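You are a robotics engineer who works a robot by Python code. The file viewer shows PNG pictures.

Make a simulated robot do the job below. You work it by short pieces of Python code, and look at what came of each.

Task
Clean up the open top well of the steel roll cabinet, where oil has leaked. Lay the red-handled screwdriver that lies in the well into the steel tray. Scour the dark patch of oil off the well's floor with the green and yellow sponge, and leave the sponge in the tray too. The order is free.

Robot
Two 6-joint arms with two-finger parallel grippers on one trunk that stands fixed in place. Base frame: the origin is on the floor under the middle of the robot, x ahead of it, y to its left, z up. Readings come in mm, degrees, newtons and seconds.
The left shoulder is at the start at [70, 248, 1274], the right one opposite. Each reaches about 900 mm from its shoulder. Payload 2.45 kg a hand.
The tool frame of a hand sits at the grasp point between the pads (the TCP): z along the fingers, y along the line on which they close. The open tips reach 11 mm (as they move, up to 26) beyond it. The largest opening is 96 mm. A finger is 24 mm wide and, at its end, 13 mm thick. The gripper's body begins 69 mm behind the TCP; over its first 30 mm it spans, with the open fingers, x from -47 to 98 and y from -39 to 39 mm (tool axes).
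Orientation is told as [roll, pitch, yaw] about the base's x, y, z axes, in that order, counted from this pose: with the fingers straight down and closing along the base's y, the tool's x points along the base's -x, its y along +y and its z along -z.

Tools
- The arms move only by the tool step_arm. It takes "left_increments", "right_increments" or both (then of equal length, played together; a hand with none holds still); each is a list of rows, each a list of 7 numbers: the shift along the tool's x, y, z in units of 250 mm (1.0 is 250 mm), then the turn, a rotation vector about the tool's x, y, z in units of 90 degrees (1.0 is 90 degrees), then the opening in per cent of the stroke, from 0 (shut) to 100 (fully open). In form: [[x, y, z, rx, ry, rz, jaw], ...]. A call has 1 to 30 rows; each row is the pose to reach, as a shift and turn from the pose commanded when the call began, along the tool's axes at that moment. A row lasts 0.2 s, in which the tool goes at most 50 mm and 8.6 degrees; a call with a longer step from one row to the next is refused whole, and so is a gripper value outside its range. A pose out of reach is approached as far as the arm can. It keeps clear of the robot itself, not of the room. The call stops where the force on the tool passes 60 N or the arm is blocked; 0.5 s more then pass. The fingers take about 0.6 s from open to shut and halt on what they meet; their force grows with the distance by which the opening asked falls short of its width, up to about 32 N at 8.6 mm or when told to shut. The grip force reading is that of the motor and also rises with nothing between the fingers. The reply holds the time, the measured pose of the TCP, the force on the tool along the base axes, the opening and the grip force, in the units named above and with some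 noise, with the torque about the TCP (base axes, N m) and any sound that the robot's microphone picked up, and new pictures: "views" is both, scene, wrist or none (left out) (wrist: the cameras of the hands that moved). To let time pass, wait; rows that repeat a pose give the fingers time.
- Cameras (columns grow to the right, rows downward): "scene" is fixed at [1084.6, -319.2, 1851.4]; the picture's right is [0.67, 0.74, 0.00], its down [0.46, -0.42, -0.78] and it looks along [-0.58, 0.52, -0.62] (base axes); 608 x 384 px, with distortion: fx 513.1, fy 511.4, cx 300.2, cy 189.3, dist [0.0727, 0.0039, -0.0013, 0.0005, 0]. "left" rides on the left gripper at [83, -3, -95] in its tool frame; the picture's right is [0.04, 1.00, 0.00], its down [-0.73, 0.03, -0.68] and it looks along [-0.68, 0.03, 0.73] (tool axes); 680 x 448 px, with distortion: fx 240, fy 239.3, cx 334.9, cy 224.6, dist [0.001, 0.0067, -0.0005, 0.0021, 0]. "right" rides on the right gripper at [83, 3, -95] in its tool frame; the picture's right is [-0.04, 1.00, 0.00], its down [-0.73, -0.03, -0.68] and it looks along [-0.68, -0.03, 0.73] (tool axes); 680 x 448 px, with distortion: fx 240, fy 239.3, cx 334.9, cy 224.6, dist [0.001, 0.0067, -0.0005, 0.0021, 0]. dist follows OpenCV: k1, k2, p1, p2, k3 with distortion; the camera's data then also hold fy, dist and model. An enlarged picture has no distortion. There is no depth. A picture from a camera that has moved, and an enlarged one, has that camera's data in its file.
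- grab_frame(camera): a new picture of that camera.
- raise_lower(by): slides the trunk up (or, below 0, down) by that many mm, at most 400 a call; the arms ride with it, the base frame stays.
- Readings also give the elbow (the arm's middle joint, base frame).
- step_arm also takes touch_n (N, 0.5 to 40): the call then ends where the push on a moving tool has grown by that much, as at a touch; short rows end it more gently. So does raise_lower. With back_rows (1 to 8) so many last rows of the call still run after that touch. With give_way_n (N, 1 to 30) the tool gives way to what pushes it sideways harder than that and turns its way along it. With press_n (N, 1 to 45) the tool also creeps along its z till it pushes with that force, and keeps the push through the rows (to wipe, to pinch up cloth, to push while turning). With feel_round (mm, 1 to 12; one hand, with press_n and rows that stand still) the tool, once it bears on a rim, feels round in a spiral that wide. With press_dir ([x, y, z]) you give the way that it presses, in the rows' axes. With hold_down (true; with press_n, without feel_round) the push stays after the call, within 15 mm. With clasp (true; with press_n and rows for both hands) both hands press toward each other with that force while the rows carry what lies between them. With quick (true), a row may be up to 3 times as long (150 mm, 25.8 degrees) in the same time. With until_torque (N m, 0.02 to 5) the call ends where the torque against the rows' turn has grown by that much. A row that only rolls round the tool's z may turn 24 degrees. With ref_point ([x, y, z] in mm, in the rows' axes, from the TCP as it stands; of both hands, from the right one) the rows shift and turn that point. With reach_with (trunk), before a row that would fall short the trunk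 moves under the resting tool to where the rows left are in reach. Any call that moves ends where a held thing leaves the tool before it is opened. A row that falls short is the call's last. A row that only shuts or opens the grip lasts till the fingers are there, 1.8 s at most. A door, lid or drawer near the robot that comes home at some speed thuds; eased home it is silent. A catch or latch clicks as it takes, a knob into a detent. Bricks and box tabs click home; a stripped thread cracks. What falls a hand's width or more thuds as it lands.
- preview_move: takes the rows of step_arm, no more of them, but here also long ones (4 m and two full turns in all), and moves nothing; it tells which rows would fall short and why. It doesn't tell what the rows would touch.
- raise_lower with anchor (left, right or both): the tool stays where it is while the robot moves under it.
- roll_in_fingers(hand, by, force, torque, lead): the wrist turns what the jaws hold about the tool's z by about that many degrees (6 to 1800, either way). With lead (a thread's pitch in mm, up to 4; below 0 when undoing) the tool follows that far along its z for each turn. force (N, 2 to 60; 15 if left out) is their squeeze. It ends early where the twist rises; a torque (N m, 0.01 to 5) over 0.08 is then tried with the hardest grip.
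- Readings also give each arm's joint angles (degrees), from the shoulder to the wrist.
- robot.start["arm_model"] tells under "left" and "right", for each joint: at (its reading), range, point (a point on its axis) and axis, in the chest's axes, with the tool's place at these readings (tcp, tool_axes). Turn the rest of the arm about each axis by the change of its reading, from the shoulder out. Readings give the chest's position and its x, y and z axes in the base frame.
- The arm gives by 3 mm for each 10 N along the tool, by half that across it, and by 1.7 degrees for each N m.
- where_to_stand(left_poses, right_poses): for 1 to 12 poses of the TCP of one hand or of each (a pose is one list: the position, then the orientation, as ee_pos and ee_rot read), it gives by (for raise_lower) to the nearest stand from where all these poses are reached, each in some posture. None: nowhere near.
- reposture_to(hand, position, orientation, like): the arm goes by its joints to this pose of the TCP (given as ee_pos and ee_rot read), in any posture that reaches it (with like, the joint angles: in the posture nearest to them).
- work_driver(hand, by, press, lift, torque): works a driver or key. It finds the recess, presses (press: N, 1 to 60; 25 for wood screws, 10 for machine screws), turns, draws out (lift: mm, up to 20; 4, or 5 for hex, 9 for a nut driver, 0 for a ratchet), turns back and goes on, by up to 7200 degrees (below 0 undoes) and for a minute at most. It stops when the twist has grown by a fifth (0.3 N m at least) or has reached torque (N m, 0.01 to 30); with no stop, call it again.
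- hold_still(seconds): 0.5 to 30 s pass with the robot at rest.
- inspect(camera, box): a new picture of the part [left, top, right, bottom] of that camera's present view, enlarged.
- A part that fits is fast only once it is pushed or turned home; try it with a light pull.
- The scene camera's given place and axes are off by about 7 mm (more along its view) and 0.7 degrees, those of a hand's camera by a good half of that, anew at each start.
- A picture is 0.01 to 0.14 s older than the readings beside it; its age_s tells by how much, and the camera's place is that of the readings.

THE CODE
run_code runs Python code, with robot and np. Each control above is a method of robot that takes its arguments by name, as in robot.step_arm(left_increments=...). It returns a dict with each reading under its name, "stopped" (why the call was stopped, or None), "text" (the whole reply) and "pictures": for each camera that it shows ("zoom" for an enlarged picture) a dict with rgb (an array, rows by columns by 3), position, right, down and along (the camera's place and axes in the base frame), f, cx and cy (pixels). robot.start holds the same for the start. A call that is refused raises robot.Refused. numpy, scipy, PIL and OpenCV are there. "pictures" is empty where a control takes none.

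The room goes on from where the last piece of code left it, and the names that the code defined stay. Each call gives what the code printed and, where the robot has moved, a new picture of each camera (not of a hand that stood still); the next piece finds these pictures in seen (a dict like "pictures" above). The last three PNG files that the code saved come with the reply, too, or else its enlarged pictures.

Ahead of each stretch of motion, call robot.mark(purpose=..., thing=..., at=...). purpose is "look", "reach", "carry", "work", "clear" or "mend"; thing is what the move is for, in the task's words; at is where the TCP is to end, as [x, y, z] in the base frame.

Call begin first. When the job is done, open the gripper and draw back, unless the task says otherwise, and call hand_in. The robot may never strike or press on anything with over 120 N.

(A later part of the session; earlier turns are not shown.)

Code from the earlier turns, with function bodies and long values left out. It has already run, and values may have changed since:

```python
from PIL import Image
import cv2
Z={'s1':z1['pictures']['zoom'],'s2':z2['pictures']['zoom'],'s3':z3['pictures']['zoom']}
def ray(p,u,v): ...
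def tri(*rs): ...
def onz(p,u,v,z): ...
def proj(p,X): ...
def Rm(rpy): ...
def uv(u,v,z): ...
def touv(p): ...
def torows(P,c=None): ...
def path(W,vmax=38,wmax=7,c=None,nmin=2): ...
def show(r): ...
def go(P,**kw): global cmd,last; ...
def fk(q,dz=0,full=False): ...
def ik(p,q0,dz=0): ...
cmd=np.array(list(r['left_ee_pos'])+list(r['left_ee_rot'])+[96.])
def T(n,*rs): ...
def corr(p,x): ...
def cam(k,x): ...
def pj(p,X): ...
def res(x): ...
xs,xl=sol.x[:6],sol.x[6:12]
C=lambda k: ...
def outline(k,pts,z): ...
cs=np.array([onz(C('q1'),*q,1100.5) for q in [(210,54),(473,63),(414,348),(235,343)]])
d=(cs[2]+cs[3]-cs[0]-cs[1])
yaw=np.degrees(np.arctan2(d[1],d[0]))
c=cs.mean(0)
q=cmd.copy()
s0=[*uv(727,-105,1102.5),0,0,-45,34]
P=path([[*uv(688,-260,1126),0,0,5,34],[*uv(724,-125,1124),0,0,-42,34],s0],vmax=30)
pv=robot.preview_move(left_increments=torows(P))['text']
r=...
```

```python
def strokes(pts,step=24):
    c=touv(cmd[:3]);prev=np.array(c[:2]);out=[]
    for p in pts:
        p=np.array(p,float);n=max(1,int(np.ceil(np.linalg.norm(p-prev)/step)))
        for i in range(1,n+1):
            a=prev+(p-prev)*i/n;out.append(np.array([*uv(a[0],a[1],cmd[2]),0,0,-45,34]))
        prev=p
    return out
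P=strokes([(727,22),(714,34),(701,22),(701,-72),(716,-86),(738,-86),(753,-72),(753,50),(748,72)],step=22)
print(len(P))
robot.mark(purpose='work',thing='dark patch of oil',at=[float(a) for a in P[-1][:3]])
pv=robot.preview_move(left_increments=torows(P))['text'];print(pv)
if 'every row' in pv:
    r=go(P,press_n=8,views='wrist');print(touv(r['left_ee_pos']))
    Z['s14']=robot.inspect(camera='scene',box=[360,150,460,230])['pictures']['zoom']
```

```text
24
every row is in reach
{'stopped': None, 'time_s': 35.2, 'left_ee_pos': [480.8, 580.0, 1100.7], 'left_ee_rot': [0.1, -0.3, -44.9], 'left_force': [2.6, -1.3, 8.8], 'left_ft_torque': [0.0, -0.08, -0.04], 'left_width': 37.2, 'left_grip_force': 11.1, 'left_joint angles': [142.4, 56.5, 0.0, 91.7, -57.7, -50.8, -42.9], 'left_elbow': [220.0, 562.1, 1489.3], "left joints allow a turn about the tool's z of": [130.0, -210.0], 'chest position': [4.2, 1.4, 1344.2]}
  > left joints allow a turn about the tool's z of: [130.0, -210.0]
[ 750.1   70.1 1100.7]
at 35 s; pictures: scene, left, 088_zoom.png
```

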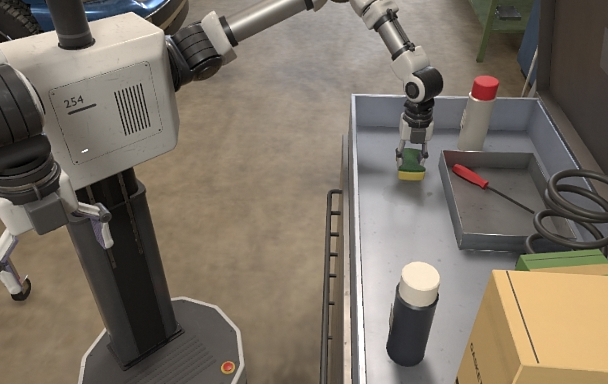

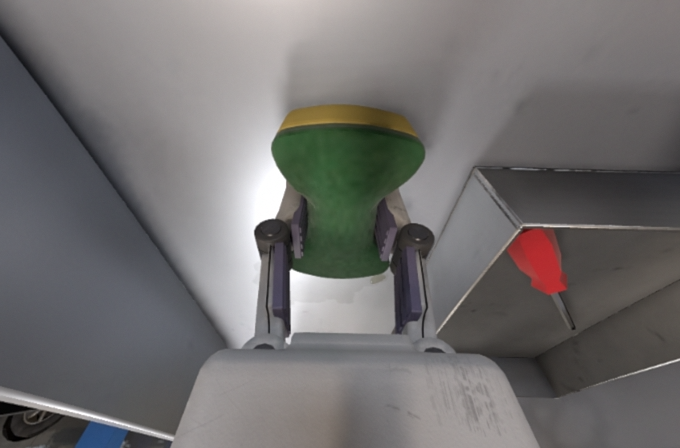

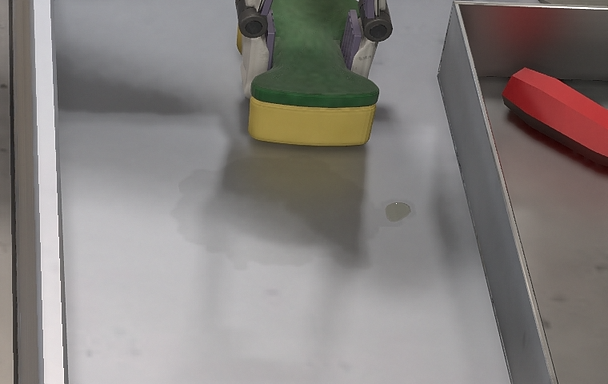

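```python
def ortho(p,ur=(620,830),vr=(-150,90),s=3,z=1070.6):
    U,V=np.meshgrid(np.arange(ur[0],ur[1],1/s),np.arange(vr[1],vr[0],-1/s))
    X=np.stack([(U-V)/2**.5,(U+V)/2**.5,np.full_like(U,z)],-1)-p['position']
    d=X@p['along'];mx=(X@p['right']/d*p['f']+p['cx']).astype('f4');my=(X@p['down']/d*p['f']+p['cy']).astype('f4')
    return cv2.remap(np.ascontiguousarray(p['rgb']),mx,my,cv2.INTER_LINEAR)
def enh(im,g=9):
    a=im.astype('f4');return np.clip(128+g*(cv2.GaussianBlur(a,(0,0),1.5)-cv2.GaussianBlur(a,(0,0),14)),0,255).astype('u1')
def grid(im,ur=(620,830),vr=(-150,90),s=3):
    im=im.copy()
    for u in range(640,ur[1],40): cv2.putText(im,'|%d'%u,((u-ur[0])*s-2,14),0,.4,(255,0,0))
    for v in range(-120,vr[1],40): cv2.putText(im,'-- %d'%v,(0,(vr[1]-v)*s+4),0,.4,(255,0,0))
    return im
def avgshot(camera,box,n=4):
    ps=[robot.inspect(camera=camera,box=box)['pictures']['zoom'] for _ in range(n)]
    p=dict(ps[0]);p['rgb']=np.mean([q['rgb'] for q in ps],0).astype('f4');return corr(p,xs if camera=='scene' else xl)
print('drop',touv(onz(C('s14'),398,210,1070.6)),touv(onz(C('s14'),415,210,1070.6)),'film',touv(onz(C('s14'),172,215,1070.6)),touv(onz(C('s14'),245,269,1070.6)))
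o=ortho(avgshot('scene',[360,155,460,230]))
Image.fromarray(np.hstack([grid(o.astype('u1')),grid(enh(o))])).save('o1.png')
Image.fromarray(avgshot('left',[280,260,405,340],2)['rgb'].astype('u1')).save('o2.png')
```

```text
drop [ 788.7  -23.3 1070.6] [ 797.1  -22.8 1070.6] film [ 675.6  -34.4 1070.6] [ 708.5  -73.8 1070.6]
at 35 s; pictures: o1.png, o2.png
```

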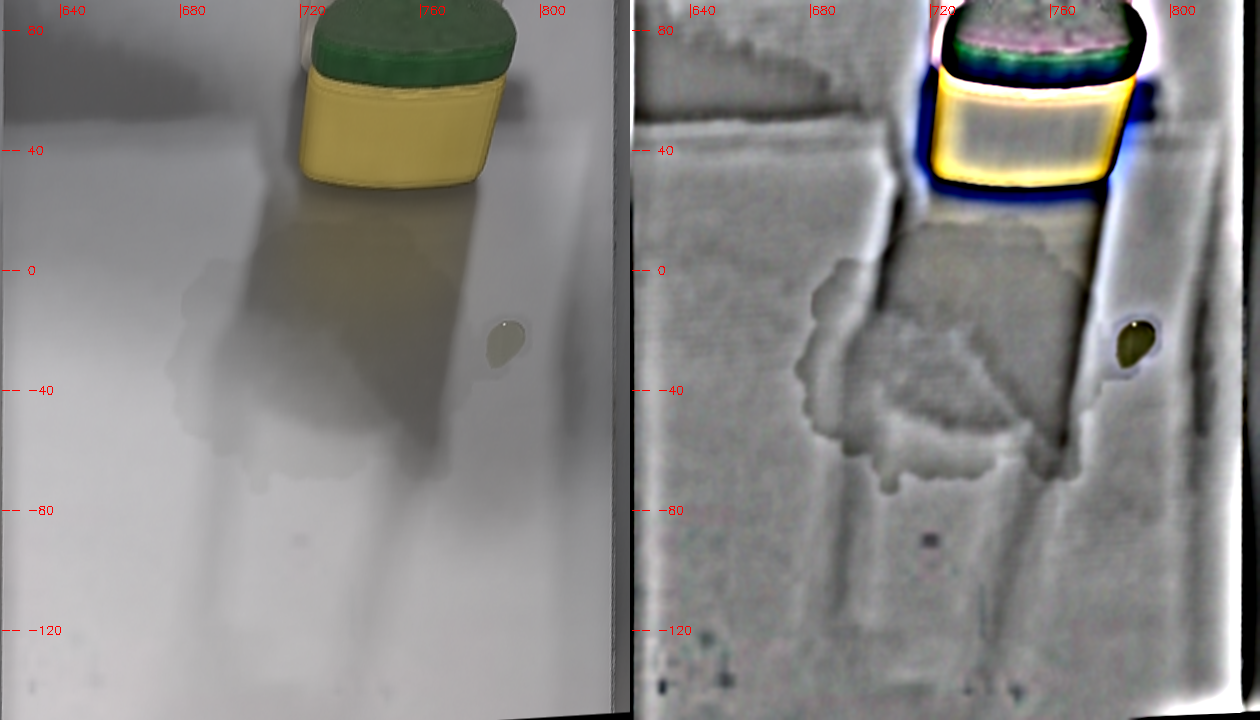

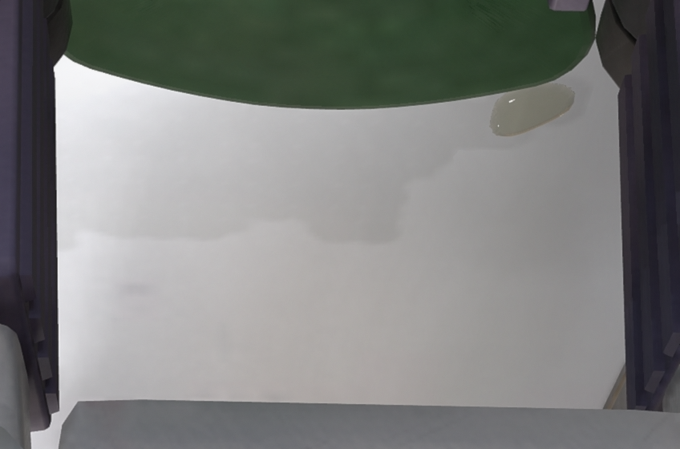

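```python
P=strokes([(774,40),(774,-62),(760,-76),(746,-62),(746,10),(732,24),(719,10),(719,-62),(706,-76),(694,-62),(694,40),(708,78)],step=26)
print(len(P))
robot.mark(purpose='work',thing='dark patch of oil',at=[float(a) for a in P[-1][:3]])
pv=robot.preview_move(left_increments=torows(P))['text'];print(pv)
if 'every row' in pv:
    r=go(P,press_n=9,views='wrist');print(touv(r['left_ee_pos']))
    o=ortho(avgshot('scene',[360,155,460,230]))
    Image.fromarray(np.hstack([grid(o.astype('u1')),grid(enh(o))])).save('o1.png')
    Image.fromarray(avgshot('left',[280,260,405,340],2)['rgb'].astype('u1')).save('o2.png')
```

```text
24
every row is in reach
{'stopped': None, 'time_s': 40.6, 'left_ee_pos': [444.2, 555.0, 1097.8], 'left_ee_rot': [-0.1, 0.3, -44.9], 'left_force': [2.0, -2.1, 7.4], 'left_ft_torque': [-0.08, -0.01, -0.01], 'left_width': 37.2, 'left_grip_force': 10.8, 'left_joint angles': [150.2, 63.5, 0.0, 102.0, -70.7, -55.5, -31.6], 'left_elbow': [179.0, 583.1, 1472.5], "left joints allow a turn about the tool's z of": [140.0, -200.0], 'chest position': [3.8, 1.1, 1344.3]}
  > left joints allow a turn about the tool's z of: [140.0, -200.0]
[ 706.5   78.3 1097.8]
at 41 s; pictures: scene, left, o1.png, o2.png
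```

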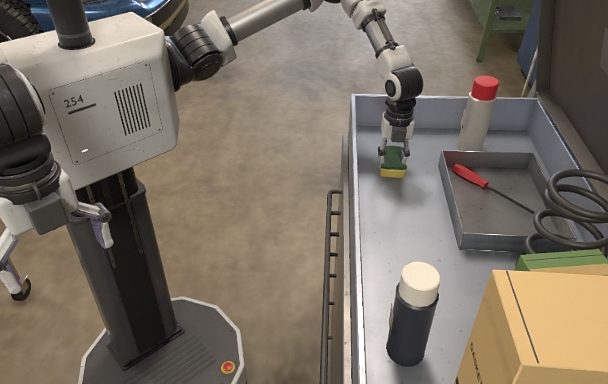

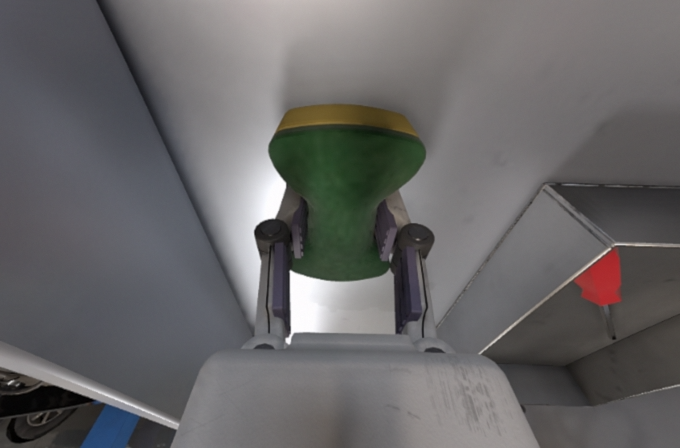

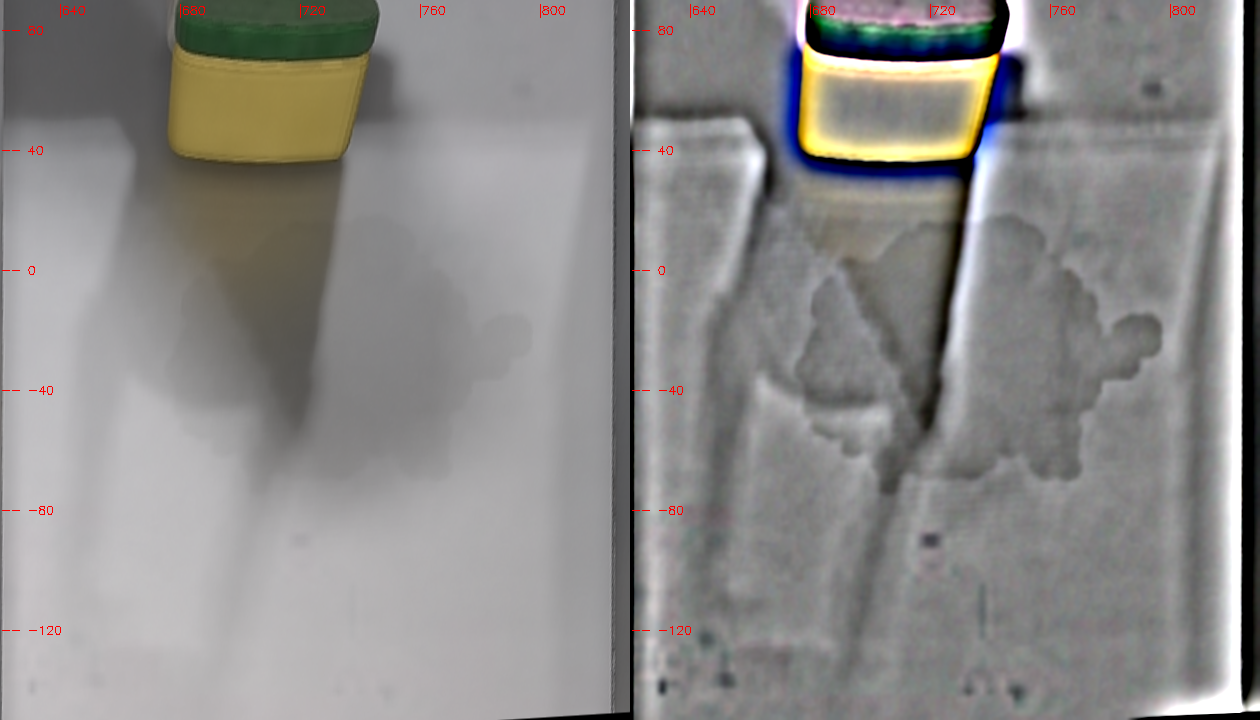

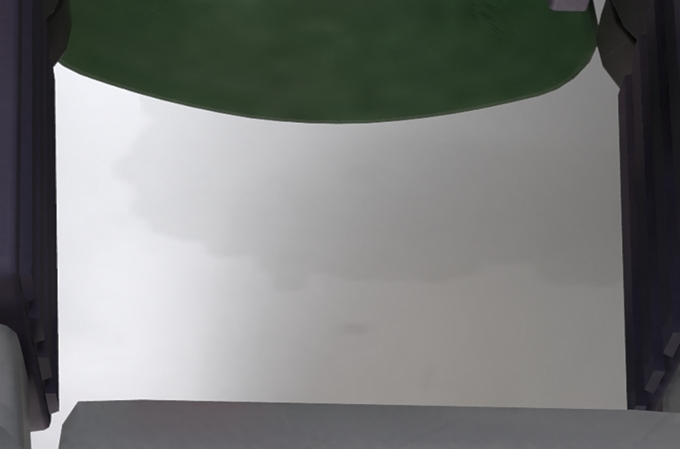

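```python
def edge(o,ur=(722,738),vr=(-84,-54)):
    a=o.astype('f4').mean(-1)[(90-vr[1])*3:(90-vr[0])*3,(ur[0]-620)*3:(ur[1]-620)*3].mean(1)
    return a.reshape(-1,3).mean(1).round(1)
def edgeu(o,ur=(664,690),vr=(-50,-40)):
    a=o.astype('f4').mean(-1)[(90-vr[1])*3:(90-vr[0])*3,(ur[0]-620)*3:(ur[1]-620)*3].mean(0)
    return a.reshape(-1,3).mean(1).round(1)
oA=ortho(C('s14'));oB=o.copy()
print(edge(oA));print(edge(oB))
print(edgeu(oB,(784,806),(-27,-18)))
oC=ortho(avgshot('scene',[360,155,460,230]))
print(edge(oC));print(edgeu(oC,(784,806),(-27,-18)))
print(robot.grab_frame(camera='scene')['text'])
Image.fromarray(np.hstack([grid(ortho(C('s7'))),grid(oC.astype('u1'))])).save('o1.png')
```

```text
[146.8 150.5 153.8 156.5 158.3 159.3 160.7 162.3 163.  163.3 164.  164.4
 165.  165.8 167.3 171.  174.7 176.4 176.8 177.4 177.4 177.9 178.6 179.
 179.3 179.8 180.1 180.3 180.4 180.4]
[127.4 128.  128.9 129.7 130.5 131.5 132.2 133.3 134.2 134.9 135.8 136.7
 137.3 138.5 140.  143.  146.5 149.  150.8 152.7 153.8 155.6 157.3 158.6
 160.6 162.  163.3 165.2 166.6 168.3]
[150.2 150.8 151.5 151.8 152.5 153.1 154.3 155.  155.6 156.4 157.1 157.8
 159.  164.5 168.2 169.1 169.6 169.5 168.2 166.2 163.9 161.5]
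[127.5 128.  129.  129.7 130.5 131.4 132.3 133.2 134.2 134.8 135.8 136.8
 137.4 138.5 140.  143.  146.6 149.1 150.8 152.6 153.7 155.5 157.3 158.6
 160.5 162.  163.3 165.3 166.7 168.2]
[150.3 150.8 151.3 151.5 152.4 153.3 154.3 155.  155.5 156.3 157.  157.7
 158.8 164.3 168.1 168.9 169.5 169.4 168.1 166.3 163.8 161.5]
taken
at 41 s; pictures: o1.png
```

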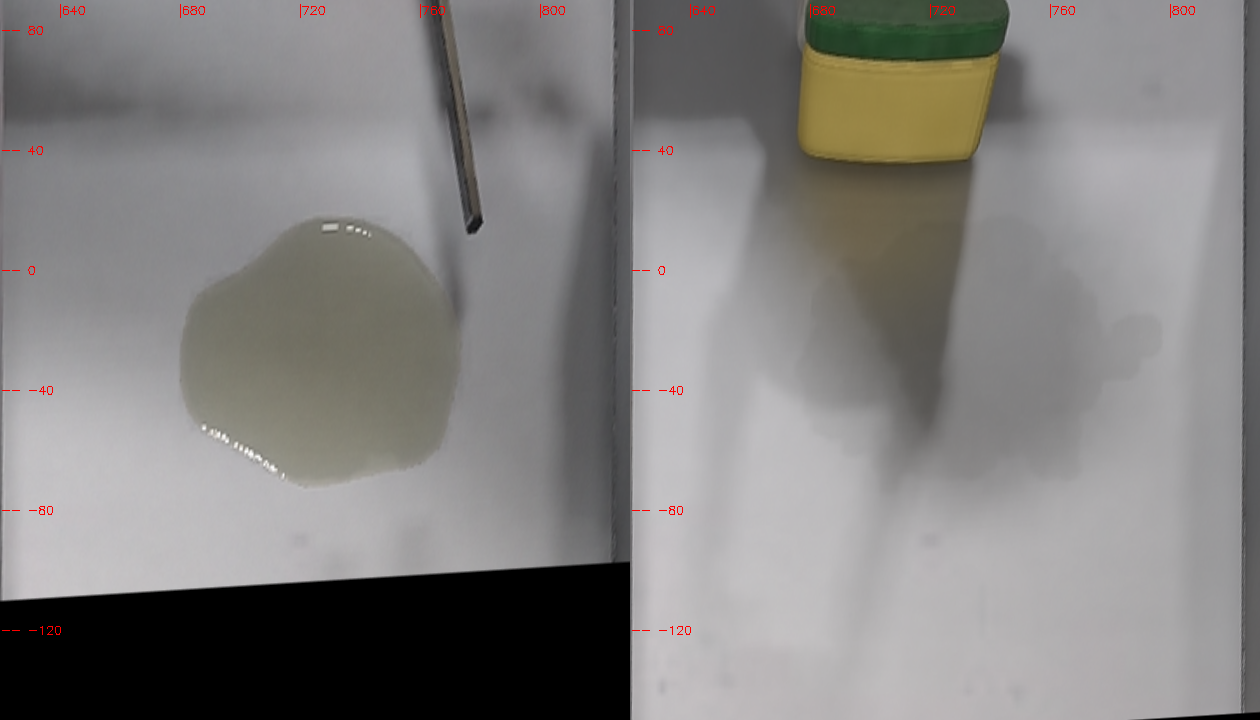

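```python
r=robot.hold_still(seconds=4);print(r['time_s'],r['left_force'],r['left_ee_pos'])
oD=ortho(avgshot('scene',[360,155,460,230]))
print(edge(oD));print(edgeu(oD,(784,806),(-27,-18)))
d=np.clip(128+25*cv2.GaussianBlur(oD-oC,(0,0),2),0,255).astype('u1')
Image.fromarray(np.hstack([grid(oD.astype('u1')),grid(d)])).save('o1.png')
```

```text
44.6 [0.1, -3.8, 8.3] [444.3, 555.0, 1097.8]
[128.3 128.8 129.7 130.4 131.3 132.2 132.8 133.7 134.5 135.  136.  136.7
 137.2 138.4 139.5 142.  144.9 147.  148.7 150.4 151.4 153.2 154.9 156.3
 158.1 159.6 160.9 162.8 164.4 166.2]
[151.8 152.3 153.2 153.5 154.1 155.2 156.4 157.  157.4 158.1 158.8 159.9
 160.8 165.2 168.4 169.3 169.6 169.6 168.2 166.1 163.8 161.6]
at 45 s; pictures: scene, o1.png
```

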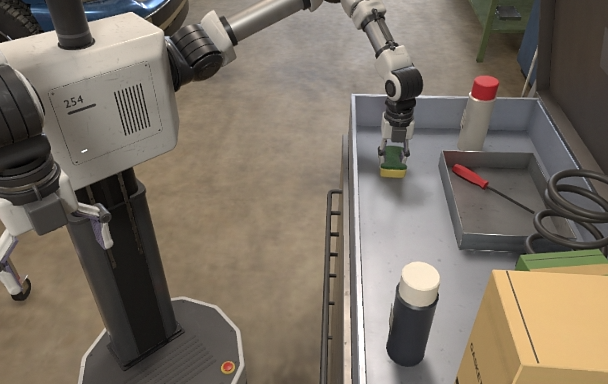

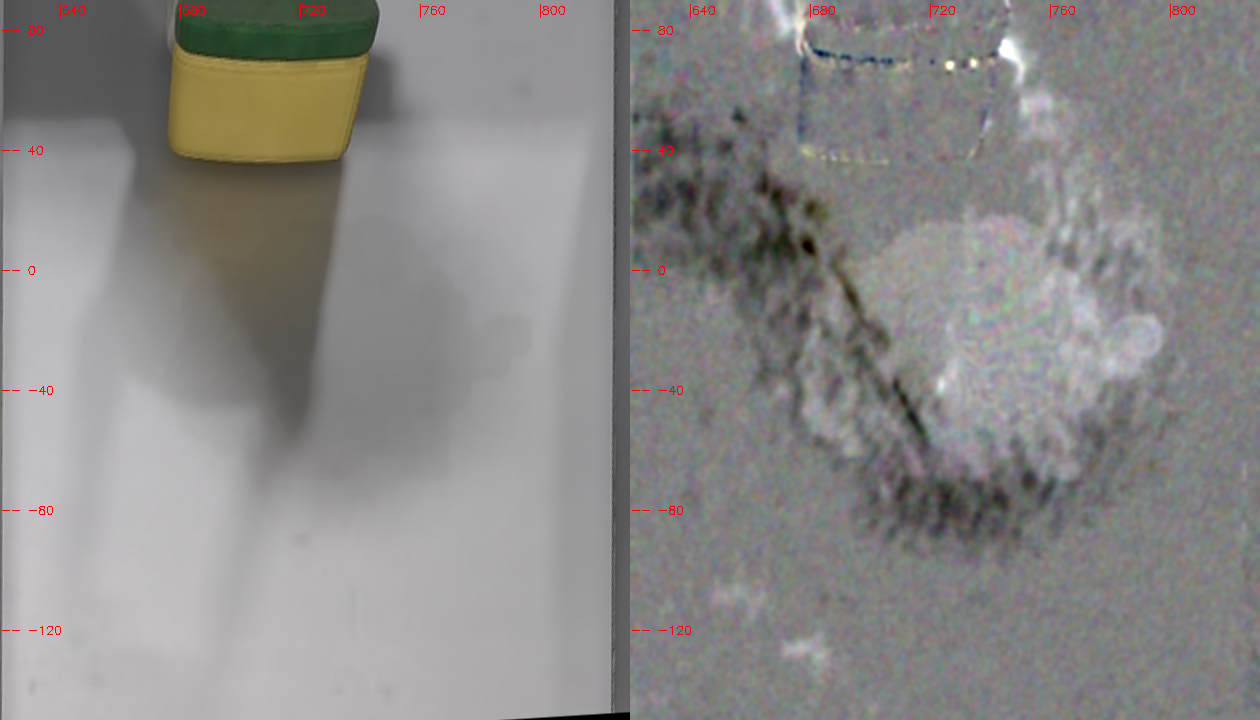

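```python
print('driver',onz(C('s10'),284,86,1086),onz(C('s10'),355,125,1084),onz(C('s10'),459,186,1081))
e=[*uv(899,-79,1108),1,-6,10,34]
robot.mark(purpose='carry',thing='green and yellow sponge',at=[float(a) for a in e[:3]])
P=path([[*uv(718,66,1140),0,0,-43,34],[*uv(760,30,1177),0,-1,-30,34],[*uv(885,-68,1176),1,-6,7,34],[*uv(899,-79,1140),1,-6,10,34],e],vmax=34)
pv=robot.preview_move(left_increments=torows(P))['text'];print(len(P),pv,ik(np.array(e),[107,30,0,30,-5,-68,-22],70))
for p in P:
    cs=np.array([touv(p[:3]+Rm(p[3:6])@np.array([a,b,35])) for a in(-46,51) for b in (-32,32)])
    print(touv(p[:3]),p[5].round(),cs.min(0),cs.max(0))
```

```text
driver [ 560.5  651.3 1086. ] [ 650.9  652.1 1084. ] [ 774.   648.1 1081. ]
16 every row is in reach (array([ 99.9,  28.9,   0. ,  25. ,  -4.1, -67.7, -17.4]), 0.0)
[ 708.5   75.9 1111. ] -45.0 [ 676.2   29.9 1075.8] [ 740.7  127.2 1076.3]
[ 712.7   71.4 1127. ] -44.0 [ 679.8   24.9 1091.9] [ 745.5  123.  1092.1]
[ 719.5   64.5 1142.9] -43.0 [ 685.5   17.2 1107.8] [ 753.4  116.7 1107.9]
[ 732.4   53.1 1160.2] -39.0 [ 695.2    3.8 1124.9] [ 769.1  107.  1125.4]
[ 750.4   38.  1174.5] -33.0 [ 708.6  -14.1 1138.8] [ 791.4   94.  1140.1]
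[ 769.    22.5 1177. ] -27.0 [ 723.2  -31.8 1140.8] [ 813.8   80.1 1143.1]
[ 789.8    5.8 1177. ] -21.0 [ 740.3  -50.4 1140. ] [ 838.4   64.3 1143.8]
[ 812.1  -11.7 1176.9] -14.0 [ 759.6  -69.2 1138.9] [ 864.4   46.9 1144.7]
[ 834.4  -29.  1176.8] -7.0 [ 779.8  -86.7 1137.8] [ 889.6   29.  1145.6]
[ 854.8  -44.6 1176.6] -1.0 [ 799.1 -101.8 1136.7] [ 912.1   12.2 1146.3]
[ 871.9  -57.8 1176.3] 4.0 [ 815.7 -114.  1135.8] [ 930.4   -2.2 1146.7]
[ 884.8  -67.9 1176. ] 7.0 [ 828.5 -123.1 1135.3] [ 943.8  -13.1 1146.6]
[ 895.2  -76.  1159.7] 9.0 [ 838.7 -130.4 1119. ] [ 954.3  -22.  1130.2]
[ 899.   -79.  1137.4] 10.0 [ 842.5 -133.1 1096.7] [ 958.1  -25.3 1107.9]
[ 899.   -79.  1120.9] 10.0 [ 842.5 -133.1 1080.2] [ 958.1  -25.3 1091.5]
[ 899.  -79. 1108.] 10.0 [ 842.5 -133.1 1067.3] [ 958.1  -25.3 1078.6]
at 45 s; pictures: scene
```

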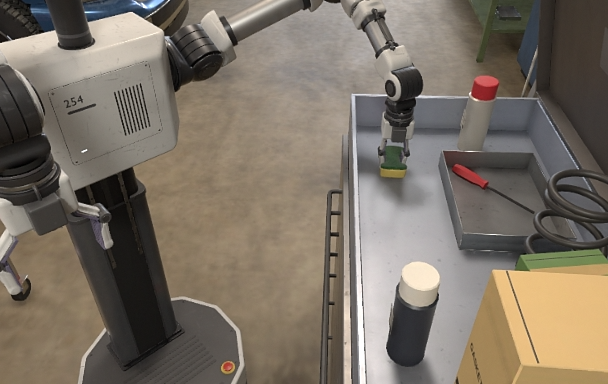

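```python
P[-1][2]=1109.5
r=go(P,views='wrist');print(touv(r['left_ee_pos']))
oE=ortho(avgshot('scene',[350,125,480,250]),vr=(-170,160))
Image.fromarray(np.hstack([grid(oE.astype('u1'),vr=(-170,160)),grid(enh(oE),vr=(-170,160))])).save('o1.png')
Image.fromarray(robot.inspect(camera='scene',box=[430,135,590,265])['pictures']['zoom']['rgb']).save('o2.png')
```

```text
{'stopped': None, 'time_s': 48.2, 'left_ee_pos': [694.0, 583.9, 1108.4], 'left_ee_rot': [1.4, -5.8, 10.1], 'left_force': [0.3, 0.5, 1.2], 'left_ft_torque': [-0.01, 0.04, 0.02], 'left_width': 36.7, 'left_grip_force': 9.0, 'left_joint angles': [101.9, 29.3, 0.0, 28.1, -5.6, -66.2, -16.9], 'left_elbow': [395.3, 434.1, 1382.3], "left joints allow a turn about the tool's z of": [150.0, -190.0], 'chest position': [6.8, 1.4, 1344.7]}
  > left joints allow a turn about the tool's z of: [150.0, -190.0]
[ 903.6  -77.9 1108.4]
at 48 s; pictures: scene, left, o1.png, o2.png
```

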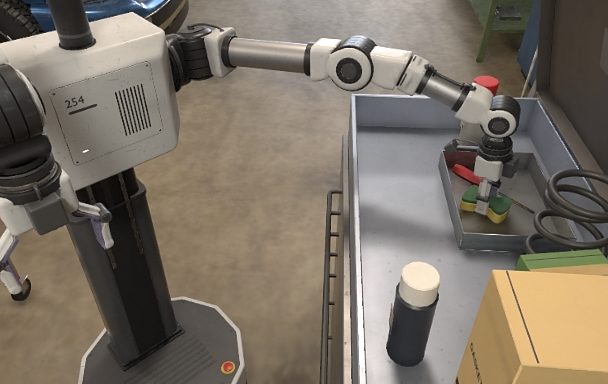

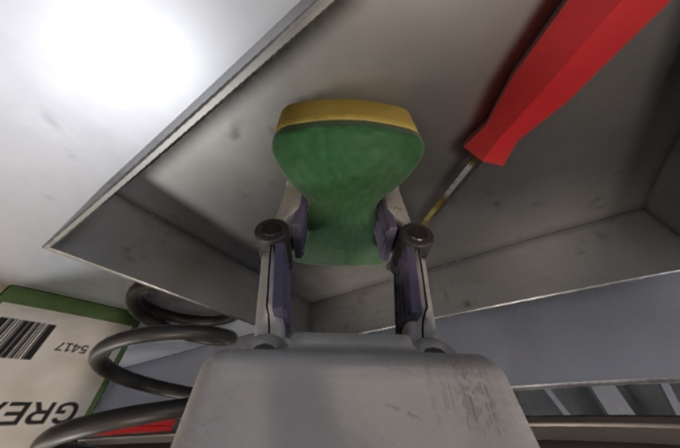

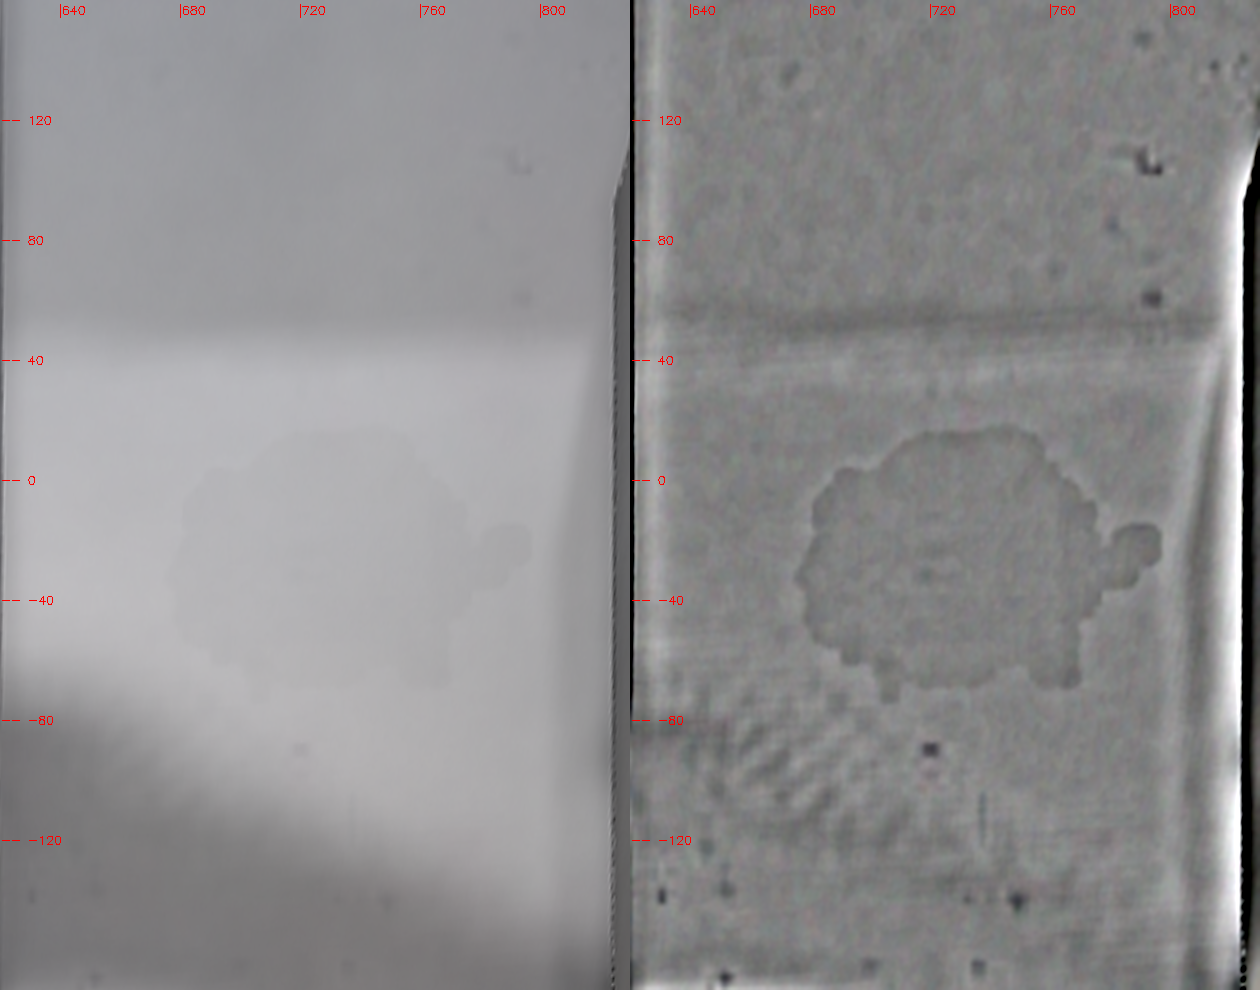

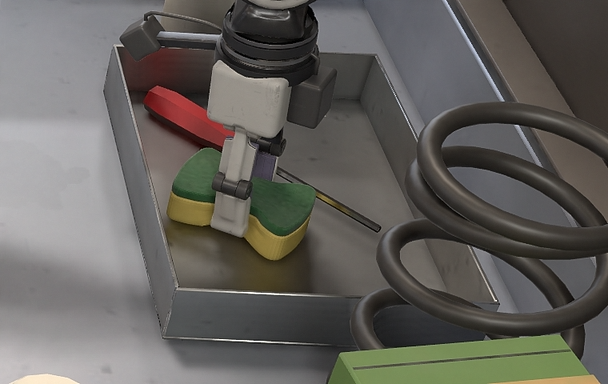

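```python
robot.mark(purpose='clear',thing='green and yellow sponge',at=[610.,510.,1275.])
q=cmd.copy();q[6]=77
r=go([q])
P=path([[q[0]-5,q[1]-2,1150,1,-6,10,80],[665,560,1215,0,-4,8,96],[610,510,1275,0,0,5,96]],vmax=36)
pv=robot.preview_move(left_increments=torows(P))['text'];print(len(P),pv)
if 'every row' in pv and not r['stopped']:
    r=go(P,views='both')
    Image.fromarray(np.vstack([Z['s1']['rgb'],robot.inspect(camera='scene',box=[340,70,608,260])['pictures']['zoom']['rgb']])).save('o1.png')
    Image.fromarray(np.vstack([Z['s2']['rgb'],robot.inspect(camera='scene',box=[340,200,540,384])['pictures']['zoom']['rgb']])).save('o2.png')
```

```text
{'stopped': None, 'time_s': 49.7, 'left_ee_pos': [691.9, 580.2, 1109.1], 'left_ee_rot': [1.0, -6.2, 10.1], 'left_force': [-0.5, 0.0, 0.0], 'left_mean force': [-0.06, 0.03, 0.09], 'left_ft_torque': [0.02, 0.05, -0.02], 'left_width': 76.8, 'left_grip_force': 0.0, 'left_joint angles': [103.4, 29.6, 0.0, 30.8, -5.9, -64.7, -16.9], 'left_elbow': [394.4, 437.0, 1392.3], "left joints allow a turn about the tool's z of": [150.0, -190.0], 'chest position': [6.6, 1.5, 1344.6]}
  > left joints allow a turn about the tool's z of: [150.0, -190.0]
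8 every row is in reach
{'stopped': None, 'time_s': 52.5, 'left_ee_pos': [609.9, 510.3, 1273.9], 'left_ee_rot': [-0.2, -0.1, 4.8], 'left_force': [0.2, -0.4, 0.0], 'left_ft_torque': [-0.02, 0.0, -0.02], 'left_width': 95.5, 'left_grip_force': 0.1, 'left_joint angles': [138.0, 29.6, 0.0, 66.3, -23.1, -69.1, -7.4], 'left_elbow': [309.5, 432.4, 1565.6], "left joints allow a turn about the tool's z of": [160.0, -180.0], 'chest position': [6.5, 1.5, 1344.6]}
  > left joints allow a turn about the tool's z of: [160.0, -180.0]
at 53 s; pictures: scene, left, o1.png, o2.png
```

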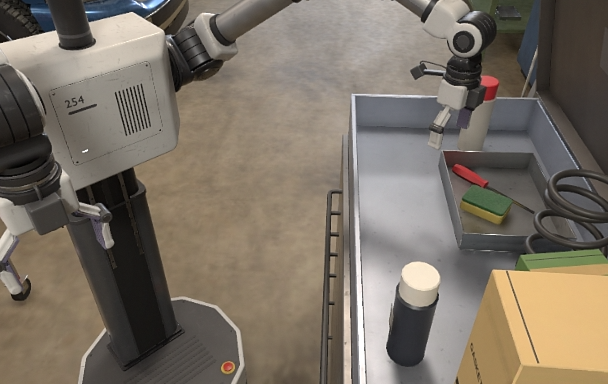

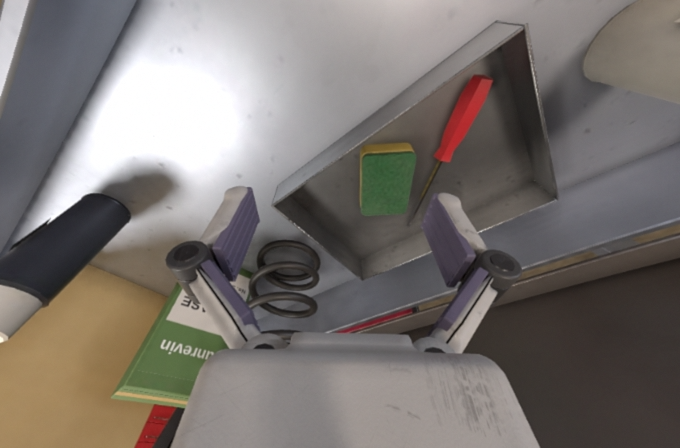

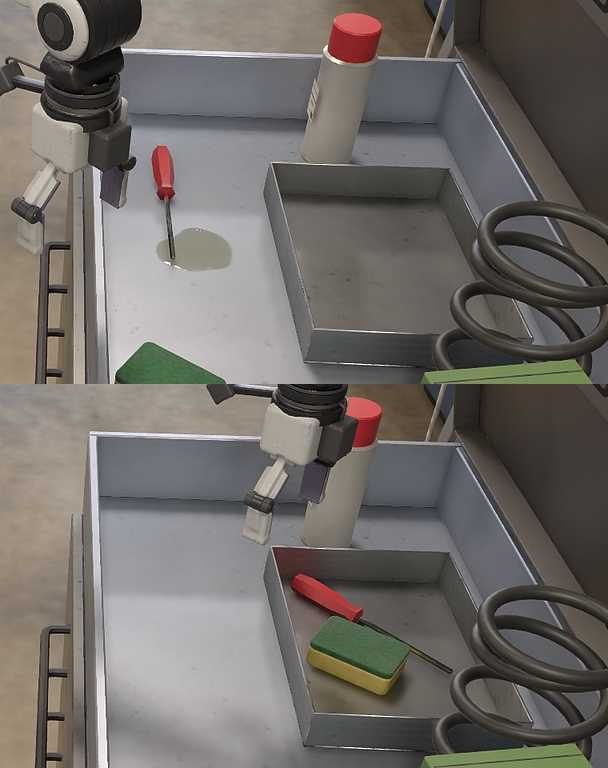

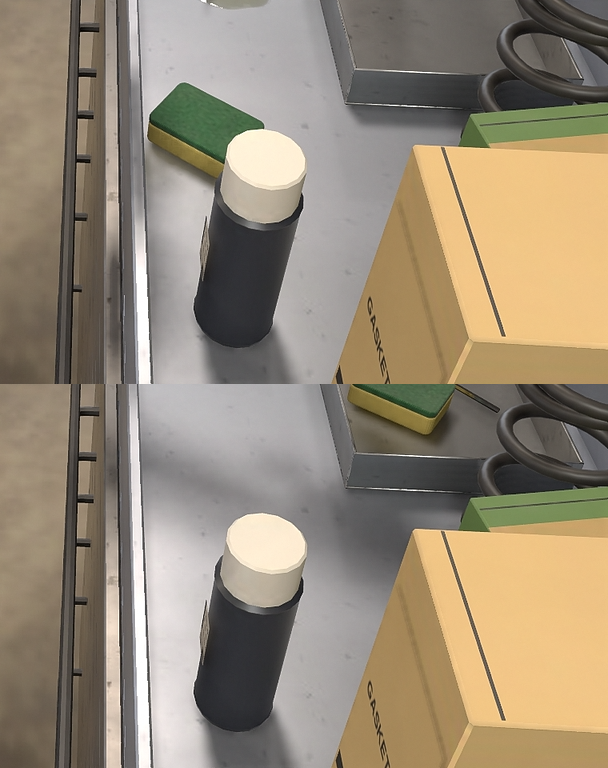

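Request:
hand_in()

```text
Handed in.
```

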